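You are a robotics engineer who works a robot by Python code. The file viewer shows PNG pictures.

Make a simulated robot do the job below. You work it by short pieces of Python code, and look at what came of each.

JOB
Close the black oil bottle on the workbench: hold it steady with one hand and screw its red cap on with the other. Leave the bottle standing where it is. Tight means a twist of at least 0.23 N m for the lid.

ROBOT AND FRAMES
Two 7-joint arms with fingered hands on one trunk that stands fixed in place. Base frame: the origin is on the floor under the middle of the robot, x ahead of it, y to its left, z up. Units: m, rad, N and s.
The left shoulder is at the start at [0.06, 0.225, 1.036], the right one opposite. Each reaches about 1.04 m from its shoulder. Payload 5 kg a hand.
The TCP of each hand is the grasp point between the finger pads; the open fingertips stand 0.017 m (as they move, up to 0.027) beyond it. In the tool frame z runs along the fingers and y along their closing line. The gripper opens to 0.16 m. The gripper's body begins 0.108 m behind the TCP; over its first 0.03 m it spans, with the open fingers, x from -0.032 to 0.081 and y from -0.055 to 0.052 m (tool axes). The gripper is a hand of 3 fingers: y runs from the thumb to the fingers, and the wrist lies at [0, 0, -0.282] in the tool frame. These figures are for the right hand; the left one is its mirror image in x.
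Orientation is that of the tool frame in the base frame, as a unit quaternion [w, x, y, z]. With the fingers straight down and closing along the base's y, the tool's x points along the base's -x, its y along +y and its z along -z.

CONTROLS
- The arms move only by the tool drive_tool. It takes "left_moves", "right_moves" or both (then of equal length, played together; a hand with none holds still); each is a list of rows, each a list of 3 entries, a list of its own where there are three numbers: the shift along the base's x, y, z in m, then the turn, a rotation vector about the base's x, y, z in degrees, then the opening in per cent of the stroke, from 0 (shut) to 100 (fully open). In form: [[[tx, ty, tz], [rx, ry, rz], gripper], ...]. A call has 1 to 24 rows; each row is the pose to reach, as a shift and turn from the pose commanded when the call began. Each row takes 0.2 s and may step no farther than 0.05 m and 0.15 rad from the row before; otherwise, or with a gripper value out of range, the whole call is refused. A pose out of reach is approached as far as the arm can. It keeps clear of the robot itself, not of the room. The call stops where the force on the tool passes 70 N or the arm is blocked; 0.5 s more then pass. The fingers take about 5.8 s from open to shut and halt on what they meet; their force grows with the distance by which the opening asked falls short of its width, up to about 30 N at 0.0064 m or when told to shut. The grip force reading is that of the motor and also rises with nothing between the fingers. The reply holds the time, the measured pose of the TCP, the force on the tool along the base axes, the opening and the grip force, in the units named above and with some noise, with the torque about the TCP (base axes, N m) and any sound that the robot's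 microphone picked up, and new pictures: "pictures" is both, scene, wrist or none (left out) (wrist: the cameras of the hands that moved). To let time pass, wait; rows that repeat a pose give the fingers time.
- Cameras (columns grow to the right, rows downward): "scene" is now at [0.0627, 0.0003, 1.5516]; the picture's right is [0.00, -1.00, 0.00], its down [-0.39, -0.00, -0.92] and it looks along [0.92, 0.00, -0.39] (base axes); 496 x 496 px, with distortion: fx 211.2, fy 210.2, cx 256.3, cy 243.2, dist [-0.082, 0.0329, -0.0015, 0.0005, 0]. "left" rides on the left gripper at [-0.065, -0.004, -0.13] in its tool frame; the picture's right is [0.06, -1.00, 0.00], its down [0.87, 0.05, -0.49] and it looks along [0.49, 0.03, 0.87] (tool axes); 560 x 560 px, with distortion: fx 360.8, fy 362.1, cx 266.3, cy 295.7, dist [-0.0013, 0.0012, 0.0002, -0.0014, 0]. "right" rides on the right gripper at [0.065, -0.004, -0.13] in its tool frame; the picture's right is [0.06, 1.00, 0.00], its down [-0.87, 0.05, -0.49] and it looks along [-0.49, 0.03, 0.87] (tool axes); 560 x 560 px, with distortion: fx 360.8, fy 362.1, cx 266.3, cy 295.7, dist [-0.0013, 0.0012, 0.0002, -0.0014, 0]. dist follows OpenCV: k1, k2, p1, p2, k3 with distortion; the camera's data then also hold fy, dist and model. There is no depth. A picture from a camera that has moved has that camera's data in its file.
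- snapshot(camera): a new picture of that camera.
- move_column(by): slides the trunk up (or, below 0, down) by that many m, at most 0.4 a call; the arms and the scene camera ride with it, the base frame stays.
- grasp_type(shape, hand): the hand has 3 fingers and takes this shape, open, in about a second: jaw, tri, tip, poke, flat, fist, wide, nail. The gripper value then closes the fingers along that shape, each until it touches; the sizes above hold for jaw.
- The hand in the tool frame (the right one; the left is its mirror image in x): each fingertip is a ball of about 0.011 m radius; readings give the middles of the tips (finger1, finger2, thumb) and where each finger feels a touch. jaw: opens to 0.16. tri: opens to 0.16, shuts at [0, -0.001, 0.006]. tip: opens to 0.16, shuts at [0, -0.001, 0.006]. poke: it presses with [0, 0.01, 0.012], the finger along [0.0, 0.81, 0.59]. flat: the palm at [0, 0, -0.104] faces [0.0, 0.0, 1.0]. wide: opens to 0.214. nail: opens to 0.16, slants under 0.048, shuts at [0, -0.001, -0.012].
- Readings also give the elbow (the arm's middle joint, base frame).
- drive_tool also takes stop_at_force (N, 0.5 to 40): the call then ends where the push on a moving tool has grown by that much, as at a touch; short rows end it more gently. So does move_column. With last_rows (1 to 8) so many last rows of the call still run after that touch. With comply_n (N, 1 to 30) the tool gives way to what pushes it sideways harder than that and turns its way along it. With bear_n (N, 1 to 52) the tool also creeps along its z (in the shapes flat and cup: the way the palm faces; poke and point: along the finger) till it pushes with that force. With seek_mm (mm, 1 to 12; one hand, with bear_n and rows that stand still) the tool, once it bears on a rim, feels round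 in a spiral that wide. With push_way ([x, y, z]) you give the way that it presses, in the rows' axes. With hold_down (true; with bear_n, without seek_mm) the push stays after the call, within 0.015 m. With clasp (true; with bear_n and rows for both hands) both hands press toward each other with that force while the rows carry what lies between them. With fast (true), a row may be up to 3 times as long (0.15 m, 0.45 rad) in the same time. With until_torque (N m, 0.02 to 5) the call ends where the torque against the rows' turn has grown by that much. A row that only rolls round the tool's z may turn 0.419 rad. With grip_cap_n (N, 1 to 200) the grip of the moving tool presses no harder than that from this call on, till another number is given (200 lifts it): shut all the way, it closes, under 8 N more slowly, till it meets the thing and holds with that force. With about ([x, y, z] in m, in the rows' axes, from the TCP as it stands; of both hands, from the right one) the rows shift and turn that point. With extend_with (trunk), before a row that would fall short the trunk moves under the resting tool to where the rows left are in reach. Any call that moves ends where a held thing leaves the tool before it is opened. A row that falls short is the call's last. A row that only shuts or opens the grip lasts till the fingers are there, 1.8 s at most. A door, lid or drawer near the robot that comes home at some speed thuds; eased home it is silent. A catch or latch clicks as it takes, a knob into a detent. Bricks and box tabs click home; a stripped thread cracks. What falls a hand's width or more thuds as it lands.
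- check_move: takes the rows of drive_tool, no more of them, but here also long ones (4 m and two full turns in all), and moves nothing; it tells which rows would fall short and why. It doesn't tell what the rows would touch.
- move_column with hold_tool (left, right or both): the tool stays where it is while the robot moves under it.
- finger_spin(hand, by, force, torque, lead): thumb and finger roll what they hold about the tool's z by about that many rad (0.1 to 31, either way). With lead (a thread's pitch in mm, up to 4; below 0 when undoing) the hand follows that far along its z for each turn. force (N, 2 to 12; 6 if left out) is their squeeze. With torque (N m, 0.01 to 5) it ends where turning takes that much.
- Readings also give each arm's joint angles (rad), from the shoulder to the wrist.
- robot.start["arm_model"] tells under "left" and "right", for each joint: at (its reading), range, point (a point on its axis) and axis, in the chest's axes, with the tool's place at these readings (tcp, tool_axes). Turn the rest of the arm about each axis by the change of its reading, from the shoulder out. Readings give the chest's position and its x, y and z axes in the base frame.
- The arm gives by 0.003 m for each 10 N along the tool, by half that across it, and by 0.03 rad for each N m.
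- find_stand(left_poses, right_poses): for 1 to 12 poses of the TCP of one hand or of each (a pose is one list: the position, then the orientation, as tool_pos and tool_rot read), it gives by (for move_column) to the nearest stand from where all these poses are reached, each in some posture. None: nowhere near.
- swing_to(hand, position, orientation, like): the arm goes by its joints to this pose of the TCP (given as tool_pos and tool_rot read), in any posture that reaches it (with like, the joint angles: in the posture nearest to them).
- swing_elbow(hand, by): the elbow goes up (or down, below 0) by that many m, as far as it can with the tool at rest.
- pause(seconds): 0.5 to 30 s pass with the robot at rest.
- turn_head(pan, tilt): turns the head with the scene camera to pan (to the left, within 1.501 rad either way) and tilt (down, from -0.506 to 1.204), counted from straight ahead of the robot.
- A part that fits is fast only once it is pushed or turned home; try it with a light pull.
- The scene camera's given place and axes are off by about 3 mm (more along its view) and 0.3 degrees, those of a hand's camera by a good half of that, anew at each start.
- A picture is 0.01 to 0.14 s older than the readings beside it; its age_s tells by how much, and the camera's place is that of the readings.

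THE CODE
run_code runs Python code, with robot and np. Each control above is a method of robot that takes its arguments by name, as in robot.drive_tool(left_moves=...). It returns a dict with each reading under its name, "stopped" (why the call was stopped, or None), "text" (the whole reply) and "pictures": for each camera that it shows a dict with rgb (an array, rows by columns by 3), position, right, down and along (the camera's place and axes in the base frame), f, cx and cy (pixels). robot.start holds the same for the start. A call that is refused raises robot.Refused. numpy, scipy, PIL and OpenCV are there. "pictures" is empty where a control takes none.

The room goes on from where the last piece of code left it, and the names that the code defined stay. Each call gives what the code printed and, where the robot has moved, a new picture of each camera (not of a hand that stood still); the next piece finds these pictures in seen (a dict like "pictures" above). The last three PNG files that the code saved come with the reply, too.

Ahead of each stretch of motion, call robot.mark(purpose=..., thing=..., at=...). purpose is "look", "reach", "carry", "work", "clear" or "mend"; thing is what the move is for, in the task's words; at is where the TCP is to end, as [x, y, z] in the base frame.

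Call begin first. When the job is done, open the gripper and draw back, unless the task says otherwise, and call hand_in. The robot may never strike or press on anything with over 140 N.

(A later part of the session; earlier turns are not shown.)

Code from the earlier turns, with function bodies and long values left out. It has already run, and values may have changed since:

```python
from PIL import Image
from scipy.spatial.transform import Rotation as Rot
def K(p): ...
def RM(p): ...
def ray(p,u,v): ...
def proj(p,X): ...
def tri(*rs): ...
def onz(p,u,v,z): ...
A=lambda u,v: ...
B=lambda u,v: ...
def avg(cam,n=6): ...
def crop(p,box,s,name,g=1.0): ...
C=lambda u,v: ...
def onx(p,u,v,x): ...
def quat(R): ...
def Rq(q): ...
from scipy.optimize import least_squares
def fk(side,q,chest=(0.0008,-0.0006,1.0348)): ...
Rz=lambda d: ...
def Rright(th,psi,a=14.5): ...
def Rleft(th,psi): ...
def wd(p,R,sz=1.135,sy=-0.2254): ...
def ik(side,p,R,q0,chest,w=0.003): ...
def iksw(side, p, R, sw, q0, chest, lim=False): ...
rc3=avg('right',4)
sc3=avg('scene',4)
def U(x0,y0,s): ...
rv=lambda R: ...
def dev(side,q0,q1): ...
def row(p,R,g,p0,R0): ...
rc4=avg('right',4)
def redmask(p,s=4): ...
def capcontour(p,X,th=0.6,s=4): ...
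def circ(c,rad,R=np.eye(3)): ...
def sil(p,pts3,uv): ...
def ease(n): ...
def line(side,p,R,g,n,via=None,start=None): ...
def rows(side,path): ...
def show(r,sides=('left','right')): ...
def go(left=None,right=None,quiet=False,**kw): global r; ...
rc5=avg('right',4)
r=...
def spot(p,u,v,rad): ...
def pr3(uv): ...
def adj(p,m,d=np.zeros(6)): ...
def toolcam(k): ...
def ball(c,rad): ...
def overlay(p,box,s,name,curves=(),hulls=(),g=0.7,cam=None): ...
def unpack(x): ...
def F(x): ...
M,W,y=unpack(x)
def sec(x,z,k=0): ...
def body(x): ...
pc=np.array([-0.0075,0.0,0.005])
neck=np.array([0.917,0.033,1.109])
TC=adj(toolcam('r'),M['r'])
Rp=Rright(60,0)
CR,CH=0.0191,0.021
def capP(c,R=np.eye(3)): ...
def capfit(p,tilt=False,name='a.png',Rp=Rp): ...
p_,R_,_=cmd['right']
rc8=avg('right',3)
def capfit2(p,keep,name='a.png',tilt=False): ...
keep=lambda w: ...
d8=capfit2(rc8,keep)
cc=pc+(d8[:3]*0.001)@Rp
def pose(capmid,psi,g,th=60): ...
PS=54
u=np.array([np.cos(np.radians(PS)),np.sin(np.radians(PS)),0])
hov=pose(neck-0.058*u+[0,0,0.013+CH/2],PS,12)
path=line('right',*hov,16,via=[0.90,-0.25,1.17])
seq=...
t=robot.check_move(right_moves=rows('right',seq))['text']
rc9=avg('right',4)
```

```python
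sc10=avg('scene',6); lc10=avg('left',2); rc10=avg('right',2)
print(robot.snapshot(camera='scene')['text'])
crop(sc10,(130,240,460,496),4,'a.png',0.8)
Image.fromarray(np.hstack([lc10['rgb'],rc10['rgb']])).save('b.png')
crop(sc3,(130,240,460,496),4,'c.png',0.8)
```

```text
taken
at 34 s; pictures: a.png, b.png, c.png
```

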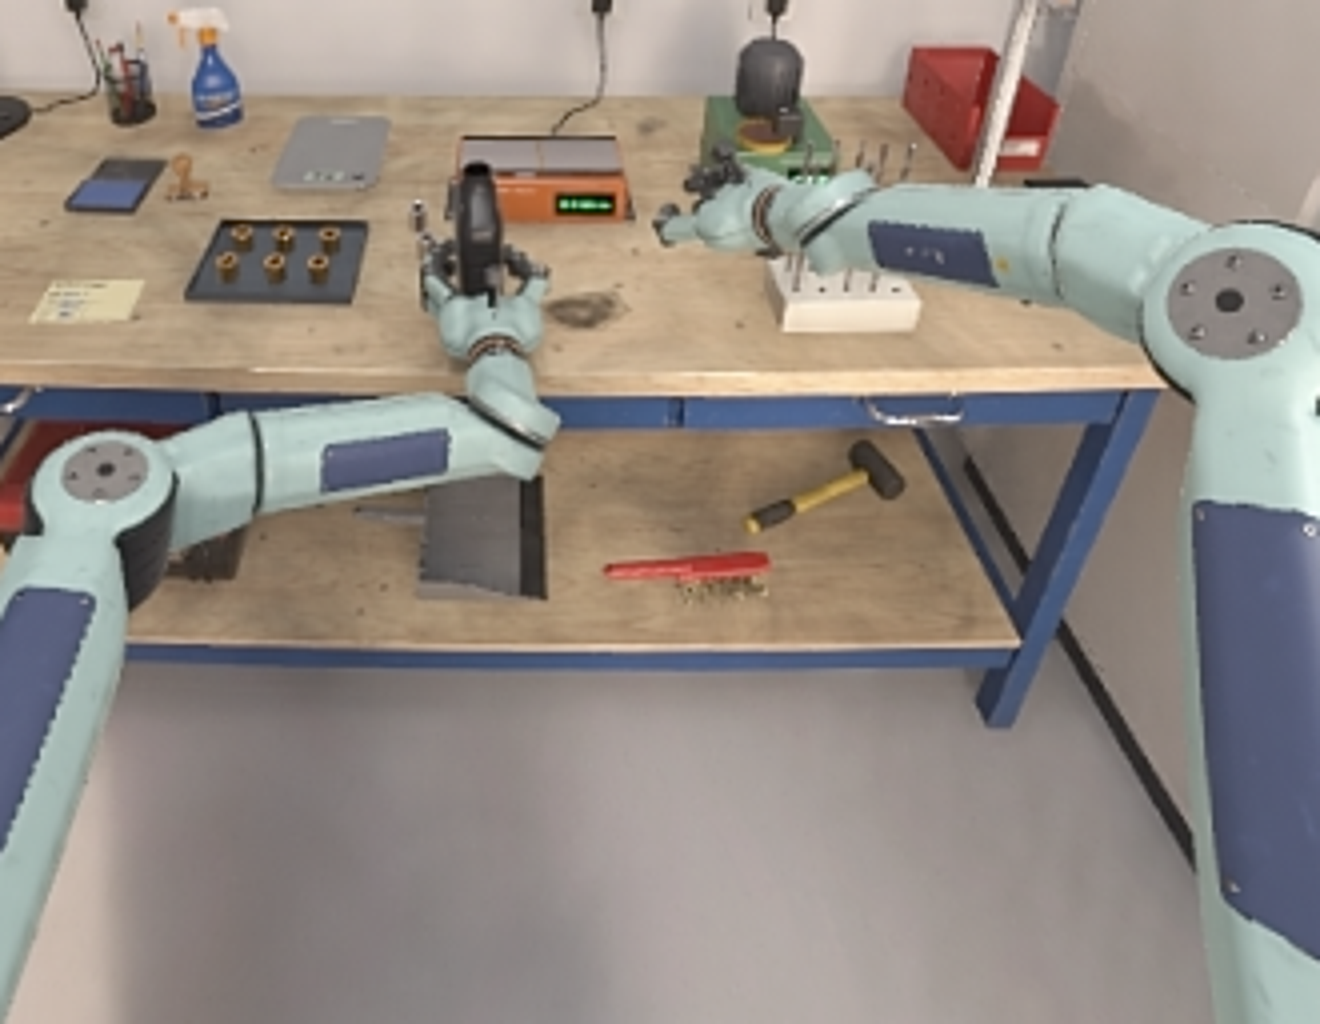

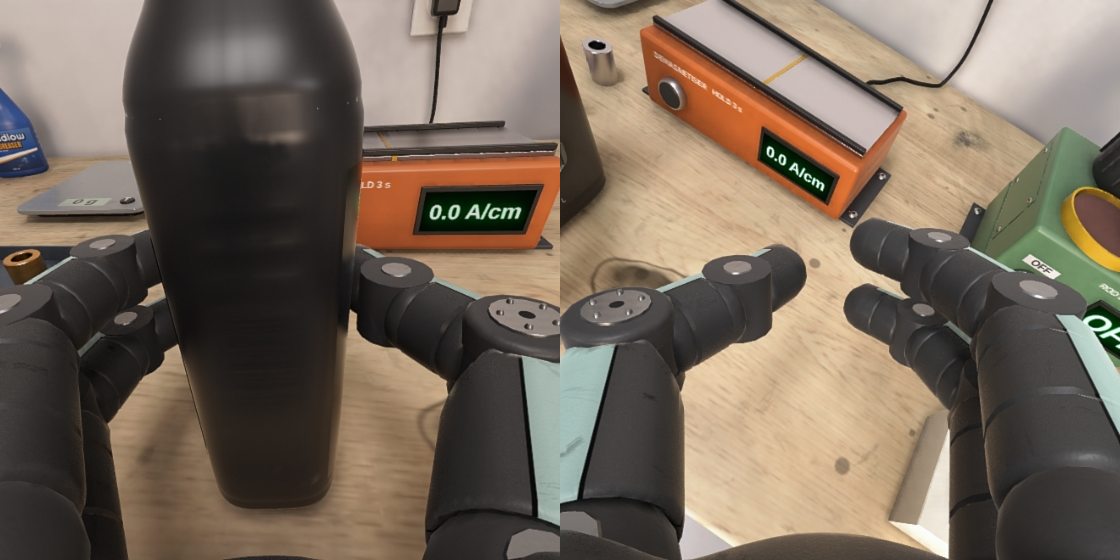

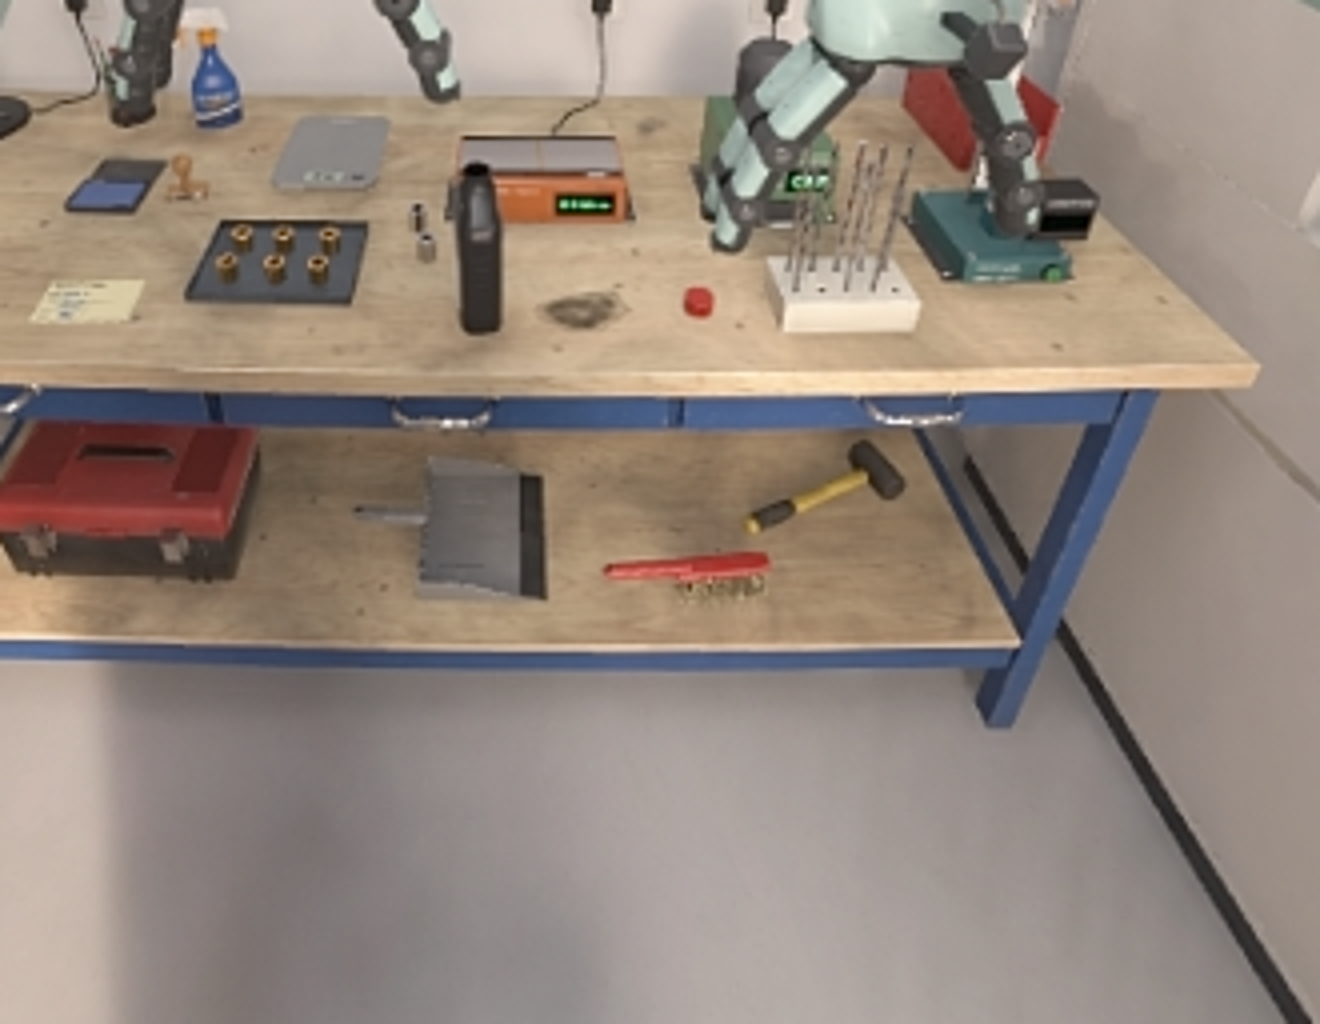

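```python
robot.mark(purpose='mend',thing='red cap',at=[0.85,-0.24,1.03])
go(right=line('right',[0.85,-0.24,1.03],Rright(60,-3),34,8));
```

```text
stopped: None
clock: 36.1
right_tool_pos: [0.8504, -0.2413, 1.0292]
right_tool_rot: [0.077, 0.861, 0.087, 0.495]
right_wrist_force: [0.0, -0.3, 0.9]
right_wrist_torque: [0.01, -0.01, 0.0]
right_grip_width: 0.0538
right_finger_force: 0.2
right_shape: jaw
right_fingertips: [[0.0151, 0.0377, 0.0053], [-0.0154, 0.0378, 0.0057], [0.0004, -0.0397, 0.0052]]
right_joint angles: [0.393, 0.822, 0.565, 1.742, 0.88, -0.77, 0.286]
right_elbow: [0.3622, -0.4082, 1.355]
right joints allow a turn about the tool's z of: [3.84, -6.283]
at 36 s; pictures: scene, right
```

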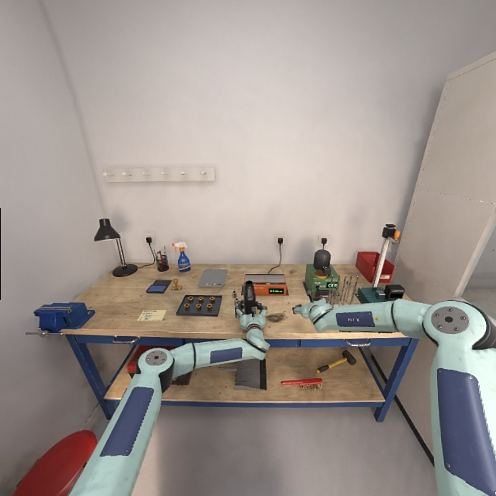

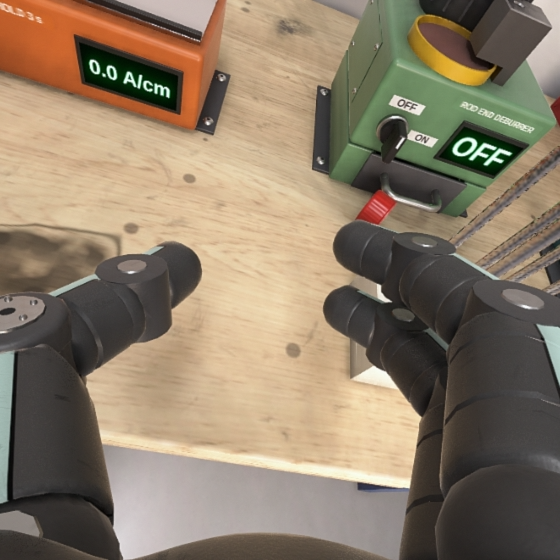

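```python
rc11=avg('right',5); sc11=avg('scene',6)
crop(rc11,(330,140,480,260),8,'a.png',0.7); crop(sc11,(290,260,370,325),12,'b.png',0.7)
crop(rc4,(320,60,560,360),4,'c.png',0.7)
R11=adj(rc11,M['r'])
print(onz(R11,375,208,0.919))
```

```text
[ 1.0375 -0.3649  0.919 ]
at 36 s; pictures: a.png, b.png, c.png
```

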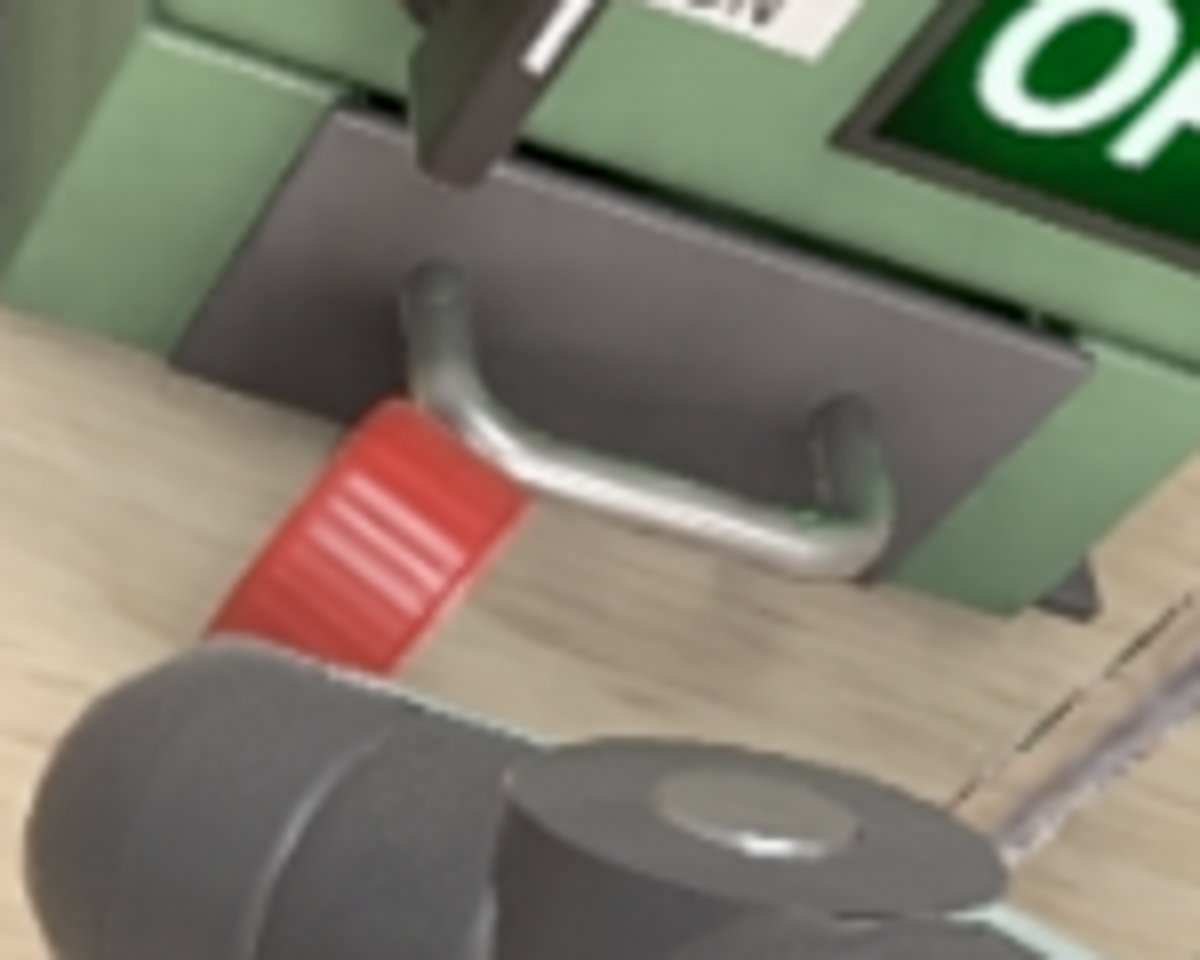

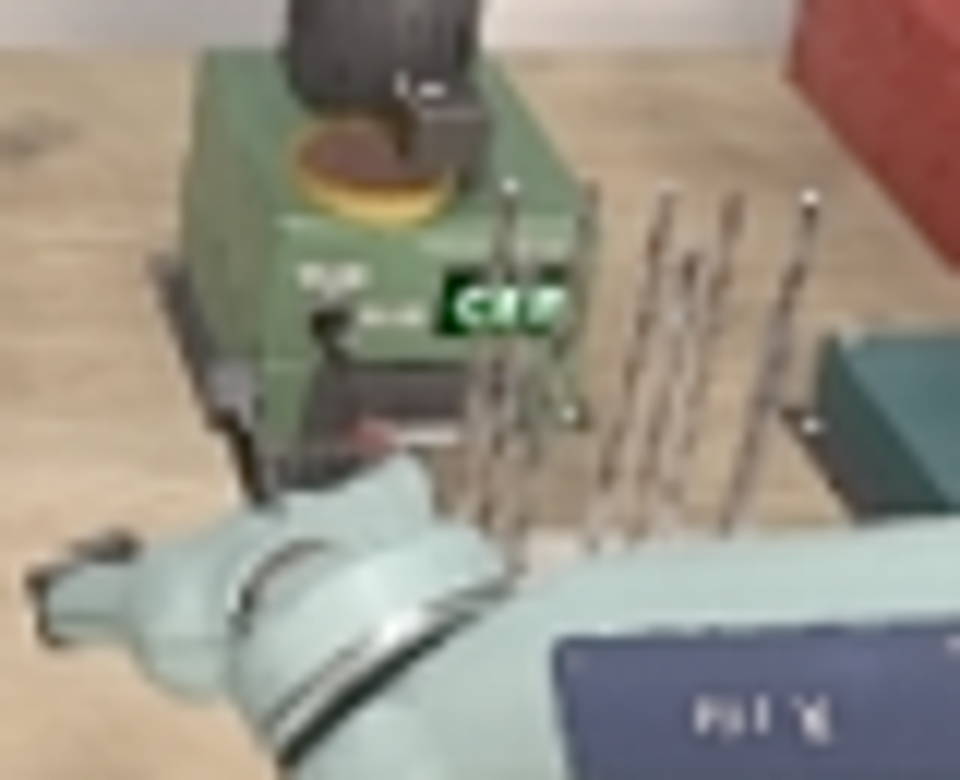

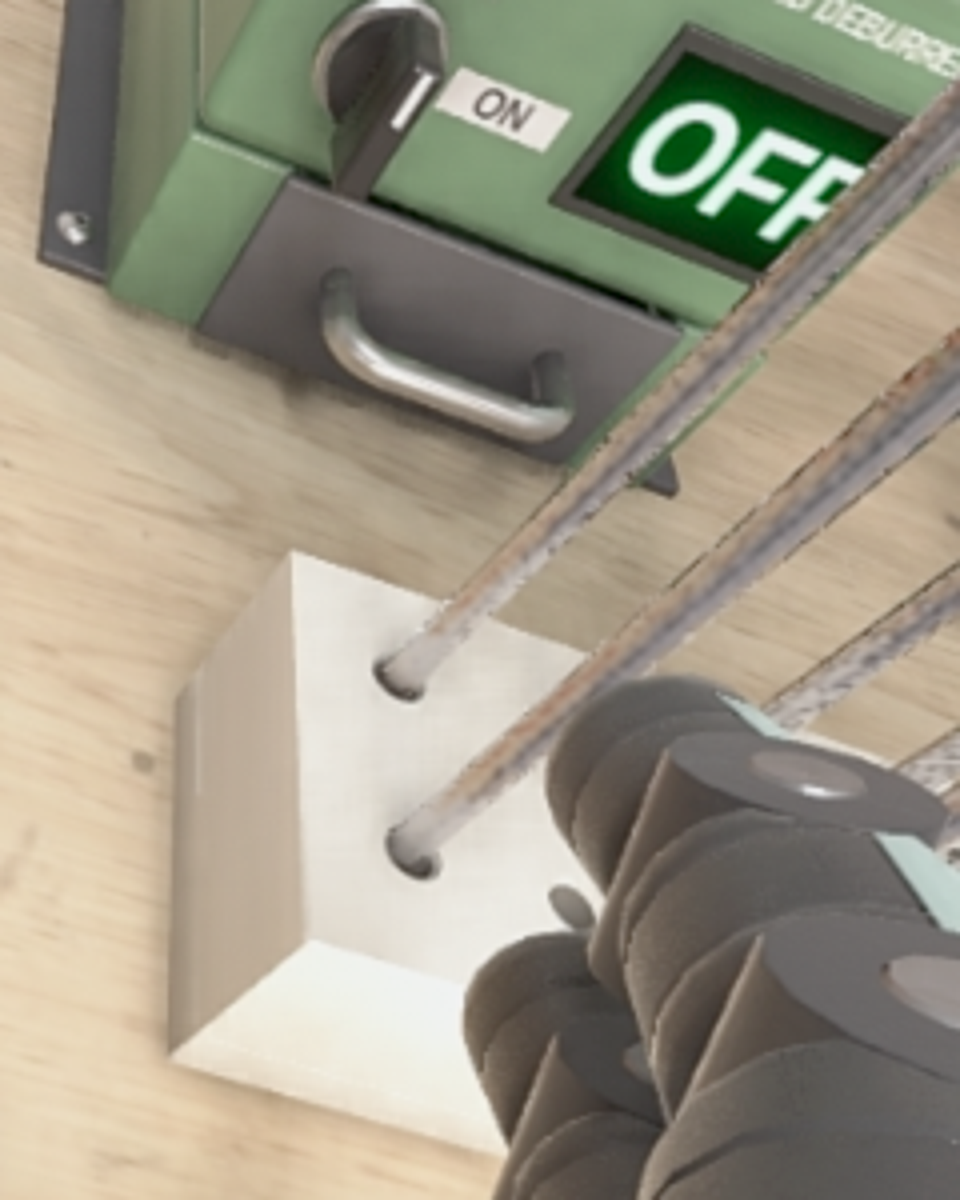

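```python
c4=U(320,60,4); a11=U(330,140,8); R4=W['rc4']
crop(rc3,(95,325,225,475),7,'a.png',0.7)
crop(rc5,(340,0,560,220),5,'b.png',0.7)
print('block base near-left',onz(R4,*c4(170,1057),0.9),'far-left',onz(R4,*c4(177,695),0.9))
for z in [0.935,0.94,0.945,0.95]: print(z,onz(R4,*c4(310,940),z),onz(R4,*c4(292,551),z),'rods',onz(R4,*c4(398,680),z),onz(R4,*c4(412,853),z))
print('green',onz(R4,*c4(105,292),0.9),onz(R11,*a11(0,305),0.9),onz(R11,*a11(170,360),0.9),onz(R11,*a11(1020,617),0.9))
for n,p4,p11 in [('drawer TL',(292,178),(335,108)),('handle root L',(338,285),(437,290)),('handle root R',(550,370),(843,425)),('handle corner L',(355,352),(480,425)),('handle corner R',(545,425),(840,545)),('switch tip',(352,197),(455,182)),('switch mark',(410,100),(555,30))]:
    print(n,tri(ray(R4,*c4(*p4)),ray(R11,*a11(*p11))))
def Rside(az): # cap axis (open->closed) horizontal at azimuth az
    z=np.array([np.cos(np.radians(az)),np.sin(np.radians(az)),0]); x=np.array([0,0,1.]); return np.array([x,np.cross(z,x),z]).T
uv11=np.array([a11(*q) for q in [(208,632),(270,538),(340,445),(400,398),(530,495),(460,590),(395,672)]])
s_=least_squares(lambda d:sil(R11,capP(np.array([1.035+d[0]*.001,-0.364+d[1]*.001,0.9+CR]),Rside(60+d[2])),uv11),np.zeros(3)); print(s_.x,s_.fun)
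d=s_.x; P=capP(np.array([1.035+d[0]*.001,-0.364+d[1]*.001,0.9+CR]),Rside(60+d[2]))
overlay(rc11,(345,180,410,240),14,'c.png',curves=[P[:72],P[72:]],cam=R11,g=0.9)
```

```text
block base near-left [ 0.8656 -0.3462  0.9   ] far-left [ 0.9549 -0.346   0.9   ]
0.935 [ 0.8738 -0.3531  0.935 ] [ 0.9675 -0.3524  0.935 ] rods [ 0.9415 -0.3748  0.935 ] [ 0.8995 -0.3746  0.935 ]
0.94 [ 0.8699 -0.3498  0.94  ] [ 0.961  -0.3491  0.94  ] rods [ 0.9357 -0.3709  0.94  ] [ 0.8949 -0.3707  0.94  ]
0.945 [ 0.866  -0.3465  0.945 ] [ 0.9545 -0.3458  0.945 ] rods [ 0.9299 -0.367   0.945 ] [ 0.8903 -0.3668  0.945 ]
0.95 [ 0.8621 -0.3431  0.95  ] [ 0.948  -0.3425  0.95  ] rods [ 0.9241 -0.363   0.95  ] [ 0.8856 -0.3629  0.95  ]
green [ 1.0869 -0.3229  0.9   ] [ 1.0847 -0.3241  0.9   ] [ 1.0843 -0.3492  0.9   ] [ 1.0858 -0.4848  0.9   ]
drawer TL (array([ 1.077, -0.347,  0.948]), [0.0004, 0.0004])
handle root L (array([ 1.0742, -0.3709,  0.9303]), [0.0001, 0.0001])
handle root R (array([ 1.0766, -0.4328,  0.928 ]), [0.0003, 0.0003])
handle corner L (array([ 1.0559, -0.3774,  0.9268]), [0.0002, 0.0002])
handle corner R (array([ 1.0539, -0.429 ,  0.9275]), [0.0001, 0.0001])
switch tip (array([ 1.047 , -0.3511,  0.9636]), [0.0001, 0.0001])
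switch mark (array([ 1.0424, -0.3483,  0.9867]), [0.0002, 0.0002])
[-1.48822866 -0.07255881  1.70345042] [-0.43214251  0.24902287  0.24928396 -0.02469454  0.12387933  0.01479829 -0.05589027]
at 36 s; pictures: a.png, b.png, c.png
```

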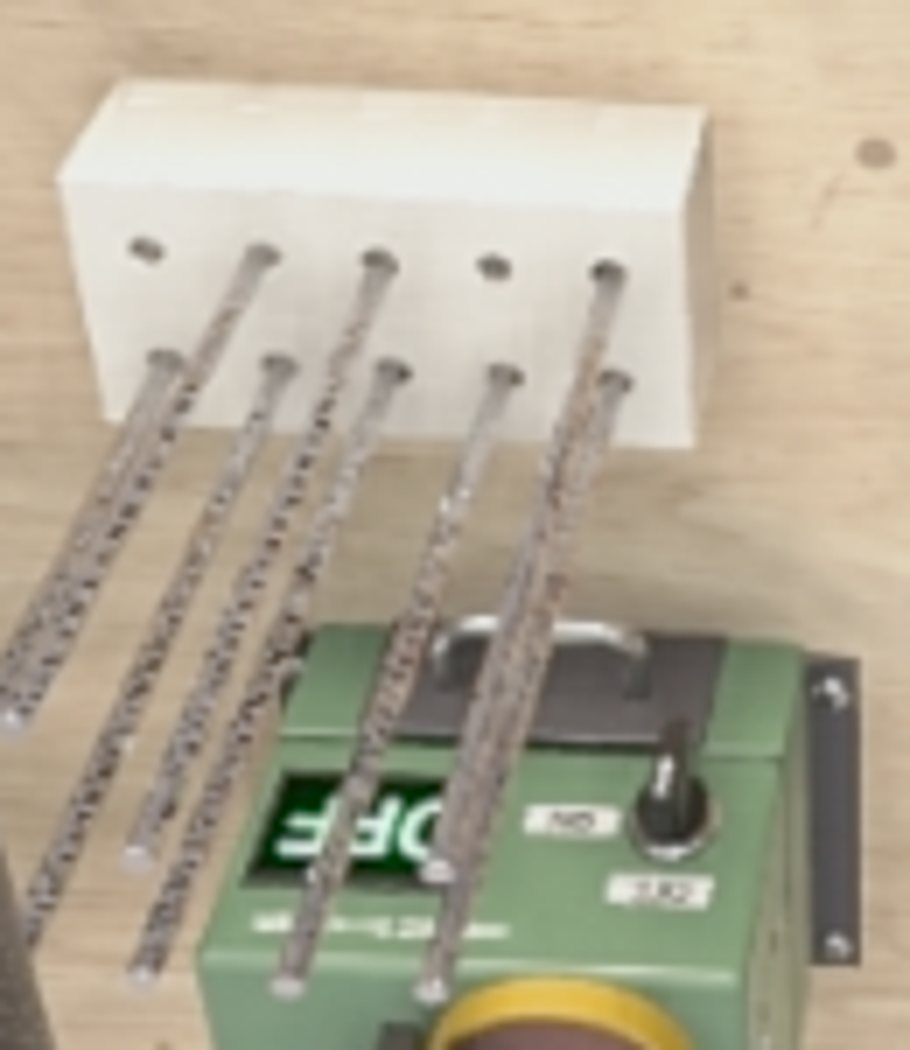

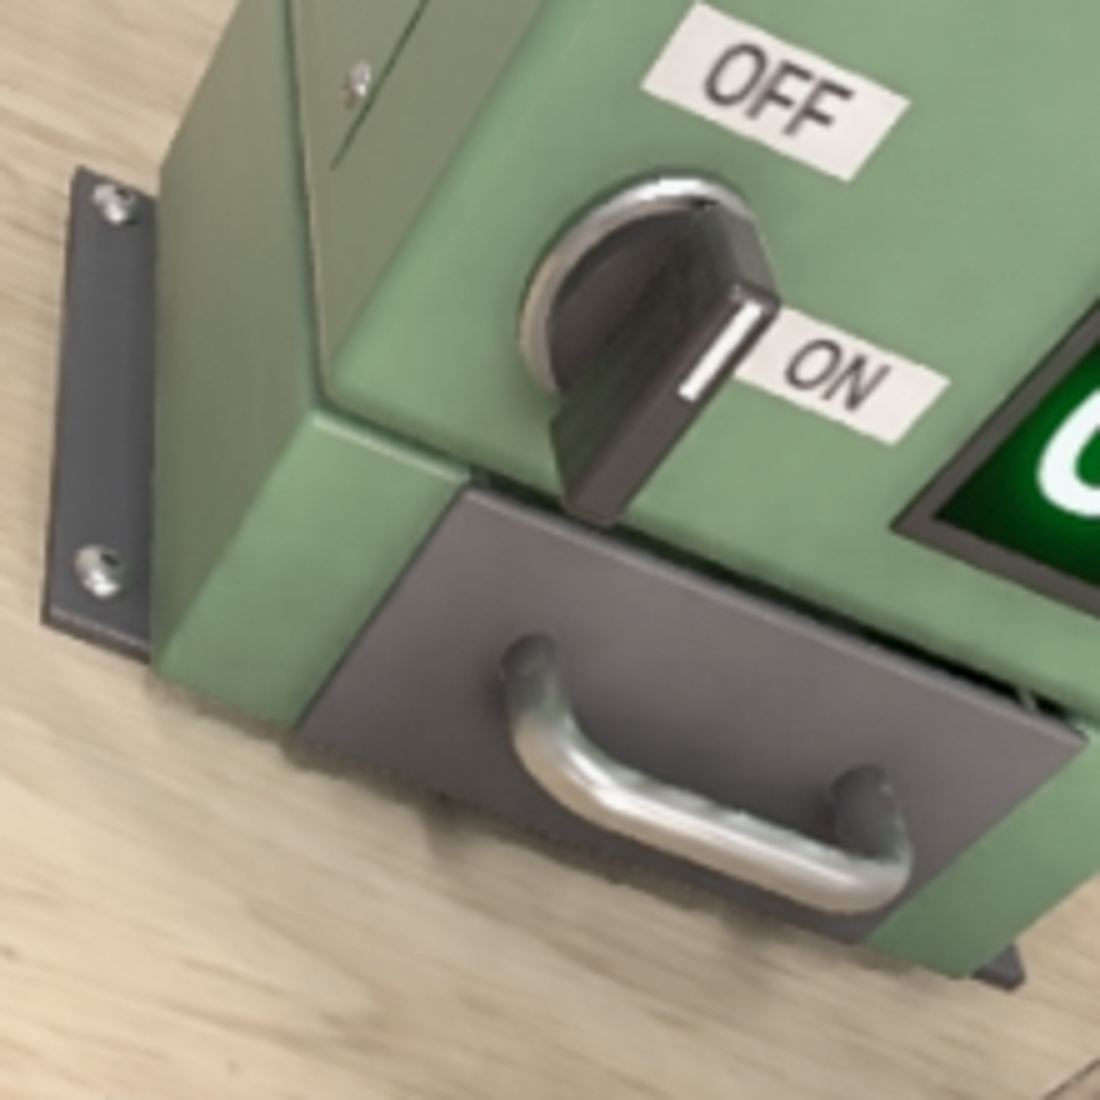

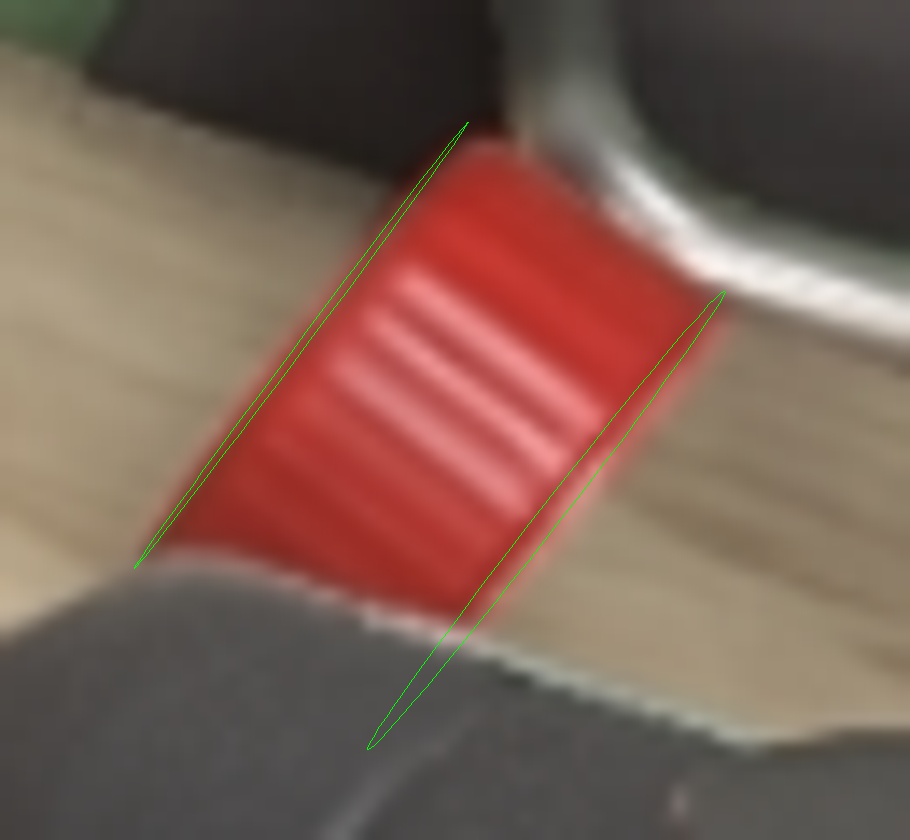

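```python
for n,q,x in [('T100 d',(15,261),0.014),('T100 m',(10,311),0.016),('T34 d',(130,266),0.014),('T12 d',(177,268),0.014),('T12 m',(56,304),0.016),('F34 d',(424,242),0.027),('F34 m',(522,299),0.029),('F12 d',(378,237),0.027),('F12 m',(480,289),0.029)]:
    print(n,onx(TC,*q,x))
a3=U(95,325,7); R3=W['rc3']
print('rod tops',onx(R3,*a3(437,868),0.890),onx(R3,*a3(430,990),0.930))
print('machine top edge',onx(R3,*a3(740,985),1.085),onx(R3,*a3(640,985),1.095),onx(R3,*a3(672,760),1.055))
print('switch',tri(ray(R3,*a3(667,770)),ray(R11,*a11(560,25)),ray(R4,*c4(410,100))))
crop(rc11,(380,0,560,140),6,'a.png',0.7)
```

```text
T100 d [ 0.014  -0.0804 -0.027 ]
T100 m [ 0.016  -0.0625 -0.0581]
T34 d [ 0.014  -0.0448 -0.026 ]
T12 d [ 0.014  -0.0299 -0.0256]
T12 m [ 0.016  -0.0537 -0.054 ]
F34 d [ 0.027   0.0486 -0.0235]
F34 m [ 0.029   0.0552 -0.0623]
F12 d [ 0.027   0.0343 -0.0214]
F12 m [ 0.029   0.0476 -0.0585]
rod tops [ 0.89   -0.3637  1.1372] [ 0.93   -0.3685  1.1378]
machine top edge [ 1.085  -0.3228  1.0248] [ 1.095  -0.3532  1.019 ] [ 1.055  -0.3508  0.9719]
switch (array([ 1.0422, -0.3487,  0.9868]), [0.0007, 0.0006, 0.0002])
at 36 s; pictures: a.png
```

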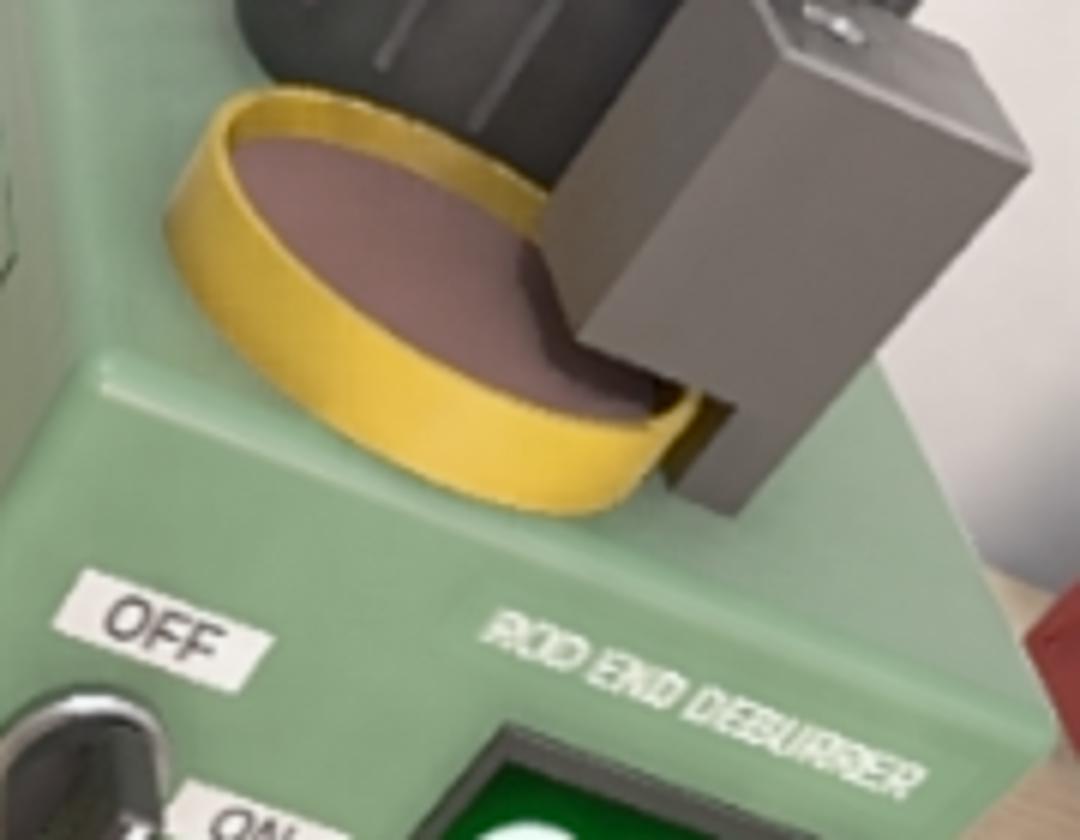

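```python
def handpts(g):
    w=g/100*0.08+0.011; out=[]
    for x,sg in ((0.015,1),(-0.015,1),(0,-1)):
        J=np.array([[x,sg*0.038,-0.112],[x,sg*(0.06+0.012*g/100),-0.05],[x,sg*(w+0.014-0.018*g/100),-0.018],[x,sg*w,0.0055]])
        for i in range(3):
            for s in np.linspace(0,1,6)[1:]: out.append(np.r_[J[i]+s*(J[i+1]-J[i]),0.015 if i<2 else 0.014-0.003*s])
    for z in (-0.12,-0.14,-0.16):
        for yy in (-0.025,0,0.025): out.append([0,yy,z,0.037])
    for z in np.arange(-0.18,-0.3,-0.02): out.append([0,0,z,0.05])
    for z in (-0.13,-0.15): out.append([0.068,0,z,0.026])
    return np.array(out)
BOX={'table':([0.795,-1,0.75],[1.5,1,0.9]),'block':([0.865,-0.53,0.9],[0.955,-0.345,0.945]),'rods':([0.885,-0.52,0.9],[0.935,-0.360,1.14]),
'machine':([1.075,-0.5,0.9],[1.3,-0.32,1.2]),'switch':([1.042,-0.354,0.959],[1.08,-0.344,0.997]),'handle':([1.05,-0.44,0.92],[1.08,-0.368,0.933]),'orange':([1.085,-0.19,0.9],[1.25,0.1,0.99]),'lefthand':([0.55,-0.06,0.9],[0.98,0.12,1.11])}
def clear(p,R,g,skip=()):
    H=handpts(g); X=H[:,:3]@R.T+p; o={}
    for k,(lo,hi) in BOX.items():
        if k in skip: continue
        d=np.maximum(np.array(lo)-X,X-np.array(hi)); o[k]=round(float((np.linalg.norm(np.maximum(d,0),axis=1)+np.minimum(d.max(1),0)-H[:,3]).min()),3)
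    return o
thumb=np.array([0,-0.0915,0.005]); res=[]
for th in range(55,91,5):
  for psi in range(-40,11,5):
    for ro in range(90,171,10):
        R=Rright(th,psi,-ro)
        R=Rright(th,psi,-ro) if R[2,1]>0 else Rright(th,psi,ro)
        p=np.array([1.0335,-0.365,0.949])-R@thumb
        if wd(p,R,1.1555)<0.742:
            c_=clear(p,R,100); res.append((min(v for k,v in c_.items() if k not in('switch','handle','table')),th,psi,ro,round(wd(p,R,1.1555),3),R[:,1].round(2),c_))
res.sort(key=lambda t:-t[0])
for t in res[:14]: print(t)
print(Rright(60,0,120)[:,1])
```

```text
(0.03, 75, -15, 140, np.float64(0.742), array([0.36, 0.7 , 0.62]), {'table': 0.038, 'block': 0.031, 'rods': 0.036, 'machine': 0.03, 'switch': 0.005, 'handle': 0.012, 'orange': 0.059, 'lefthand': 0.12})
(0.028, 80, -15, 130, np.float64(0.732), array([0.29, 0.59, 0.75]), {'table': 0.038, 'block': 0.028, 'rods': 0.029, 'machine': 0.03, 'switch': 0.006, 'handle': 0.012, 'orange': 0.09, 'lefthand': 0.129})
(0.027, 75, -15, 130, np.float64(0.741), array([0.36, 0.57, 0.74]), {'table': 0.038, 'block': 0.033, 'rods': 0.027, 'machine': 0.03, 'switch': 0.005, 'handle': 0.012, 'orange': 0.089, 'lefthand': 0.132})
(0.027, 75, -10, 140, np.float64(0.731), array([0.3 , 0.73, 0.62]), {'table': 0.038, 'block': 0.029, 'rods': 0.027, 'machine': 0.03, 'switch': 0.006, 'handle': 0.012, 'orange': 0.058, 'lefthand': 0.141})
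(0.027, 75, -10, 150, np.float64(0.731), array([0.28, 0.83, 0.48]), {'table': 0.038, 'block': 0.027, 'rods': 0.033, 'machine': 0.03, 'switch': 0.006, 'handle': 0.012, 'orange': 0.027, 'lefthand': 0.131})
(0.027, 80, -15, 140, np.float64(0.734), array([0.31, 0.71, 0.63]), {'table': 0.038, 'block': 0.027, 'rods': 0.036, 'machine': 0.03, 'switch': 0.006, 'handle': 0.012, 'orange': 0.06, 'lefthand': 0.117})
(0.026, 70, -10, 140, np.float64(0.742), array([0.35, 0.72, 0.6 ]), {'table': 0.038, 'block': 0.034, 'rods': 0.026, 'machine': 0.03, 'switch': 0.005, 'handle': 0.012, 'orange': 0.057, 'lefthand': 0.142})
(0.026, 80, -15, 150, np.float64(0.737), array([0.31, 0.81, 0.49]), {'table': 0.034, 'block': 0.026, 'rods': 0.039, 'machine': 0.03, 'switch': 0.006, 'handle': 0.012, 'orange': 0.029, 'lefthand': 0.108})
(0.026, 85, -20, 130, np.float64(0.739), array([0.28, 0.58, 0.76]), {'table': 0.038, 'block': 0.026, 'rods': 0.038, 'machine': 0.03, 'switch': 0.006, 'handle': 0.012, 'orange': 0.089, 'lefthand': 0.105})
(0.025, 70, -10, 150, np.float64(0.739), array([0.32, 0.82, 0.47]), {'table': 0.038, 'block': 0.032, 'rods': 0.033, 'machine': 0.03, 'switch': 0.005, 'handle': 0.012, 'orange': 0.025, 'lefthand': 0.133})
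(0.025, 70, -5, 150, np.float64(0.731), array([0.25, 0.85, 0.47]), {'table': 0.038, 'block': 0.03, 'rods': 0.025, 'machine': 0.03, 'switch': 0.006, 'handle': 0.012, 'orange': 0.025, 'lefthand': 0.144})
(0.025, 75, -5, 150, np.float64(0.722), array([0.2 , 0.85, 0.48]), {'table': 0.038, 'block': 0.025, 'rods': 0.025, 'machine': 0.03, 'switch': 0.006, 'handle': 0.012, 'orange': 0.029, 'lefthand': 0.141})
(0.024, 80, -10, 140, np.float64(0.724), array([0.24, 0.74, 0.63]), {'table': 0.038, 'block': 0.024, 'rods': 0.028, 'machine': 0.03, 'switch': 0.006, 'handle': 0.012, 'orange': 0.06, 'lefthand': 0.139})
(0.023, 85, -15, 130, np.float64(0.726), array([0.23, 0.6 , 0.76]), {'table': 0.038, 'block': 0.023, 'rods': 0.03, 'machine': 0.03, 'switch': 0.006, 'handle': 0.012, 'orange': 0.09, 'lefthand': 0.126})
[0.4330127 0.5       0.75     ]
at 36 s; pictures: none, as the robot has not moved
```

```python
RT=Rright(77,-14,140)
def tpose(T,R=None): R=RT if R is None else R; return [np.array(T,float)-R@thumb,R,100]
tg=tpose([0.995,-0.338,0.962])
path=line('right',*tg,22,via=[0.90,-0.225,1.045])
cl=[clear(*q) for q in path]; mins={k:min(c_[k] for c_ in cl) for k in BOX}; print(mins)
t=robot.check_move(right_moves=rows('right',path+[tpose([1.0335,-0.365,0.949])]))['text']; print(t)
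if min(mins.values())>0.025 and 'every row' in t:
    robot.mark(purpose='mend',thing='red cap',at=tpose([1.0335,-0.365,0.949])[0].tolist())
    go(right=path)
```

```text
{'table': 0.05, 'block': 0.02, 'rods': 0.033, 'machine': 0.068, 'switch': 0.036, 'handle': 0.058, 'orange': 0.07, 'lefthand': 0.056}
every row is in reach
right fingertips at the last pose, as now bent (base frame): [[1.077, -0.265, 1.018], [1.077, -0.285, 1.041], [1.051, -0.329, 0.982]]
at 36 s; pictures: scene
```

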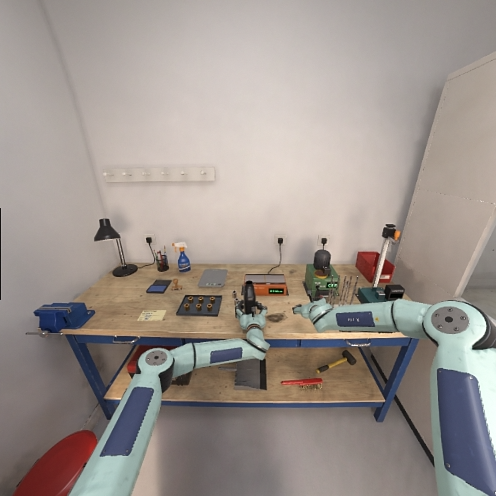

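```python
robot.mark(purpose='mend',thing='red cap',at=tpose([1.0335,-0.365,0.949])[0].tolist())
go(right=path)
rc12=avg('right',5); R12=adj(rc12,M['r'])
capc=np.array([1.0335,-0.364,0.9+CR]); P=capP(capc,Rside(62)); u0,v0=proj(R12,capc)[0].astype(int); print(u0,v0)
overlay(rc12,(max(u0-70,0),v0-70,max(u0-70,0)+140,v0+70),7,'a.png',curves=[P[:72],P[72:]],cam=R12,g=0.8)
```

```text
stopped: None
clock: 40.9
right_tool_pos: [1.0197, -0.2748, 1.0204]
right_tool_rot: [0.607, 0.355, 0.697, 0.139]
right_wrist_force: [0.1, 0.0, -0.2]
right_wrist_torque: [-0.02, -0.02, 0.03]
right_grip_width: 0.1389
right_finger_force: 0.1
right_shape: jaw
right_fingertips: [[0.0148, 0.0829, 0.0067], [-0.0146, 0.083, 0.0069], [-0.0002, -0.0833, 0.005]]
right_joint angles: [-0.049, 1.204, -0.129, 1.018, 0.738, -0.637, -1.391]
right_elbow: [0.4486, -0.2478, 1.2615]
right joints allow a turn about the tool's z of: [6.109, -5.061]
28 185
at 41 s; pictures: scene, right, a.png
```

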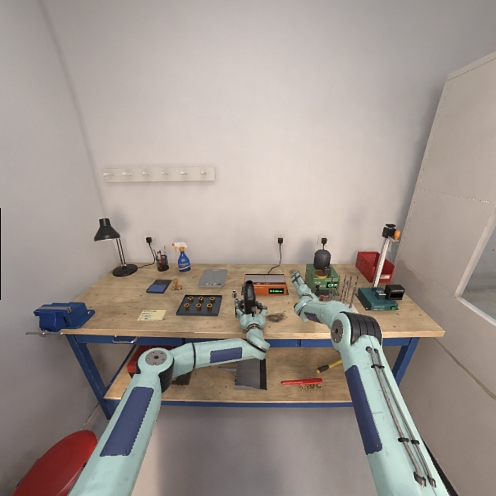

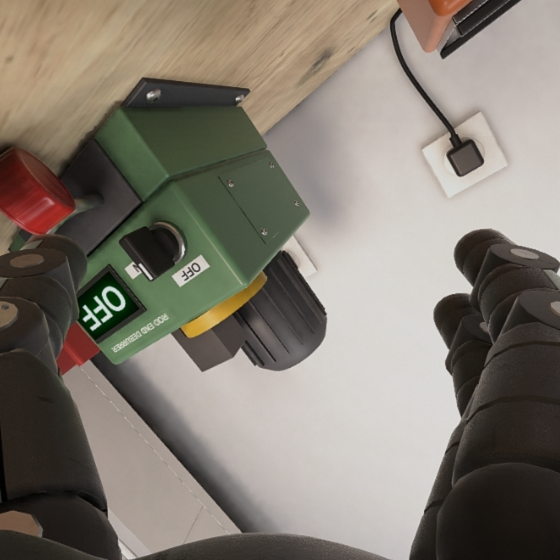

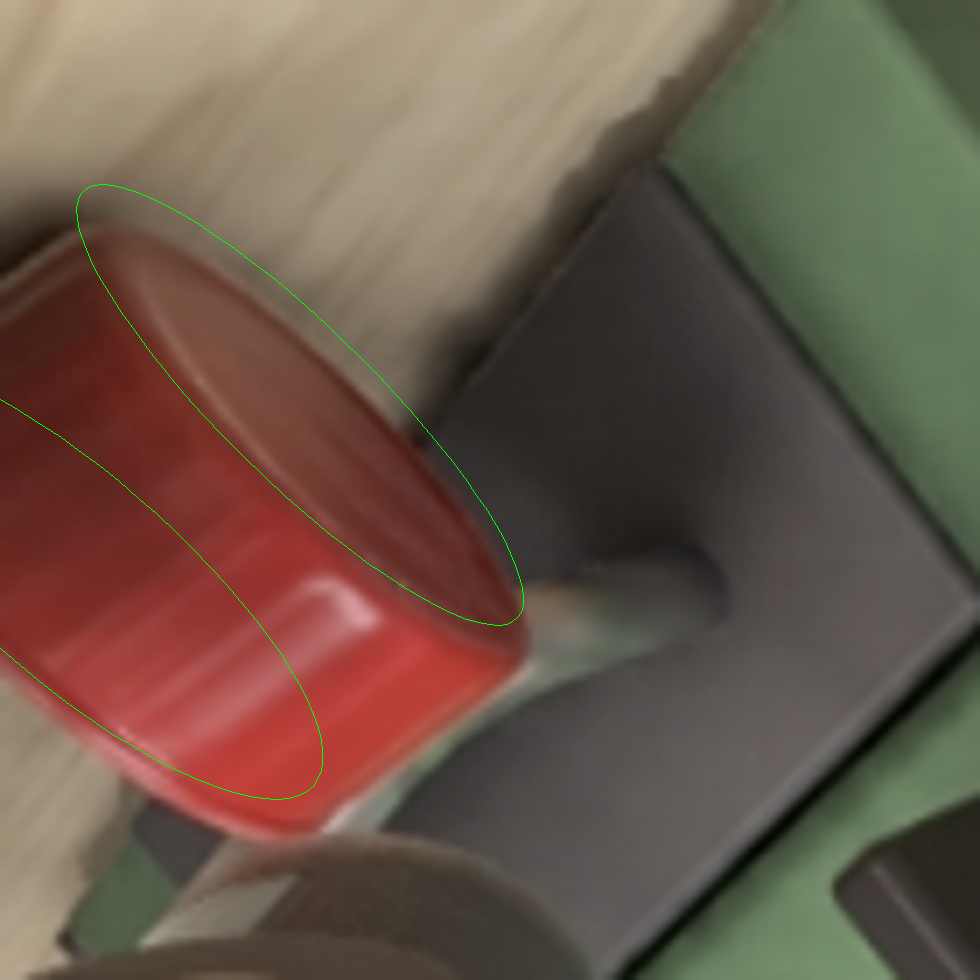

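```python
e=np.array([np.cos(np.radians(-28)),np.sin(np.radians(-28)),0]); n_=np.array([-e[1],e[0],0])
T0=np.array([1.032,-0.3635,0.0])+0.002*e
robot.mark(purpose='mend',thing='red cap',at=tpose(T0+[0,0,0.949])[0].tolist())
go(right=line('right',*tpose(T0+[0,0,0.9555]),6),stop_at_force=3,quiet=True); print(r['stopped'],r['right_grip_width'])
if not r['stopped']:
    go(right=[tpose(T0+[0,0,0.9555-0.001*i]) for i in range(1,11)],stop_at_force=2)
def tip(r,i=2): return (np.array(r['right_tool_pos'])+Rq(r['right_tool_rot'])@np.array(r['right_fingertips'][i])).round(4)
print(tip(r))
```

```text
None 0.159
stopped: stopped in row 7 (right hand): the force on the tool changed by as much as was asked; the commanded pose now lies on the row's line, as far along as the tool got
clock: 45.2
right_tool_pos: [1.0603, -0.2992, 1.0101]
right_tool_rot: [0.608, 0.354, 0.697, 0.139]
right_wrist_force: [0.6, 0.3, 1.7]
right_wrist_torque: [-0.11, -0.01, -0.01]
right_grip_width: 0.1595
right_finger_force: 0.0
right_shape: jaw
right_fingertips: [[0.0144, 0.0906, 0.0066], [-0.0145, 0.0896, 0.0065], [-0.0001, -0.0909, 0.0047]]
right_touch: [-, -, [0.0069, -0.1018, 0.0138]]
right_joint angles: [-0.016, 1.358, -0.201, 0.684, 0.846, -0.429, -1.574]
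right_elbow: [0.4622, -0.2423, 1.1994]
right joints allow a turn about the tool's z of: [6.283, -5.236]
stopped in row 7 (right hand): the force on the tool changed by as much as was asked; the commanded pose now lies on the row's line, as far along as the tool got
[ 1.0353 -0.365   0.9524]
at 45 s; pictures: scene, right
```

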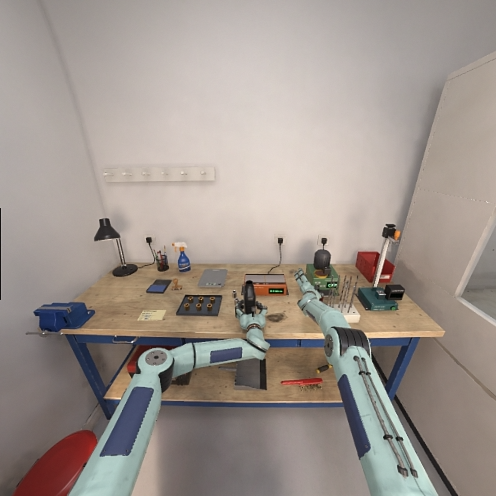

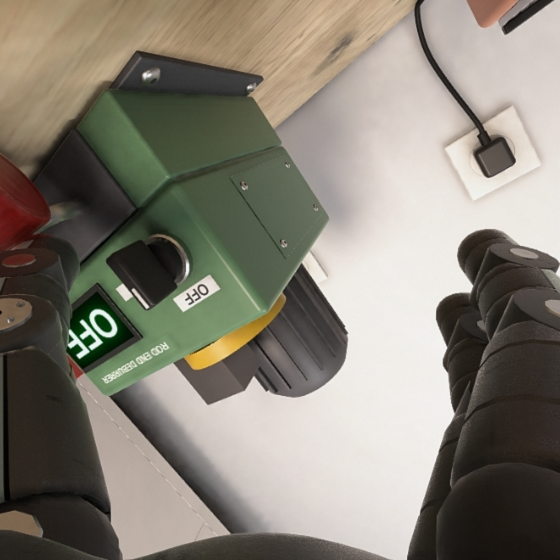

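```python
def tob(r,v): return (np.array(r['right_tool_pos'])+Rq(r['right_tool_rot'])@np.array(v)).round(4)
print(r['right_touch'],tob(r,r['right_touch'][2]))
tp=tob(r,r['right_touch'][2]); print((tp-capc)@e,(tp-capc)@n_)
rc13=avg('right',5); R13=adj(rc13,M['r'])
a12=U(0,115,7)
uv12=np.array([a12(*q) for q in [(10,282),(105,225),(250,295),(400,420),(527,645),(430,742),(285,838),(130,775),(10,688)]])
x0_=np.array([1.0335,-0.364,0.919])
s_=least_squares(lambda d:np.r_[sil(R11,capP(x0_+d[:3]*.001,Rside(62+d[3])),uv11),sil(R12,capP(x0_+d[:3]*.001,Rside(62+d[3])),uv12)],np.zeros(4)); print(s_.x,s_.fun.round(1))
P=capP(x0_+s_.x[:3]*.001,Rside(62+s_.x[3]))
overlay(rc13,(0,140,140,290),7,'a.png',curves=[P[:72],P[72:]],hulls=[ball(tp,0.001)],cam=R13,g=0.6)
```

```text
[None, None, [0.0069, -0.1018, 0.0138]] [ 1.0403 -0.3703  0.9383]
0.008961714476991756 -0.002370163208067246
[-2.15118998  0.64015397  3.31987677 -1.48991004] [-0.4  0.2  0.4 -1.7 -0.6 -0.3 -0.2  0.5 -0.4 -0.4  0.9 -0.7  0.8 -0.  -0.3  0.2]
at 45 s; pictures: a.png
```

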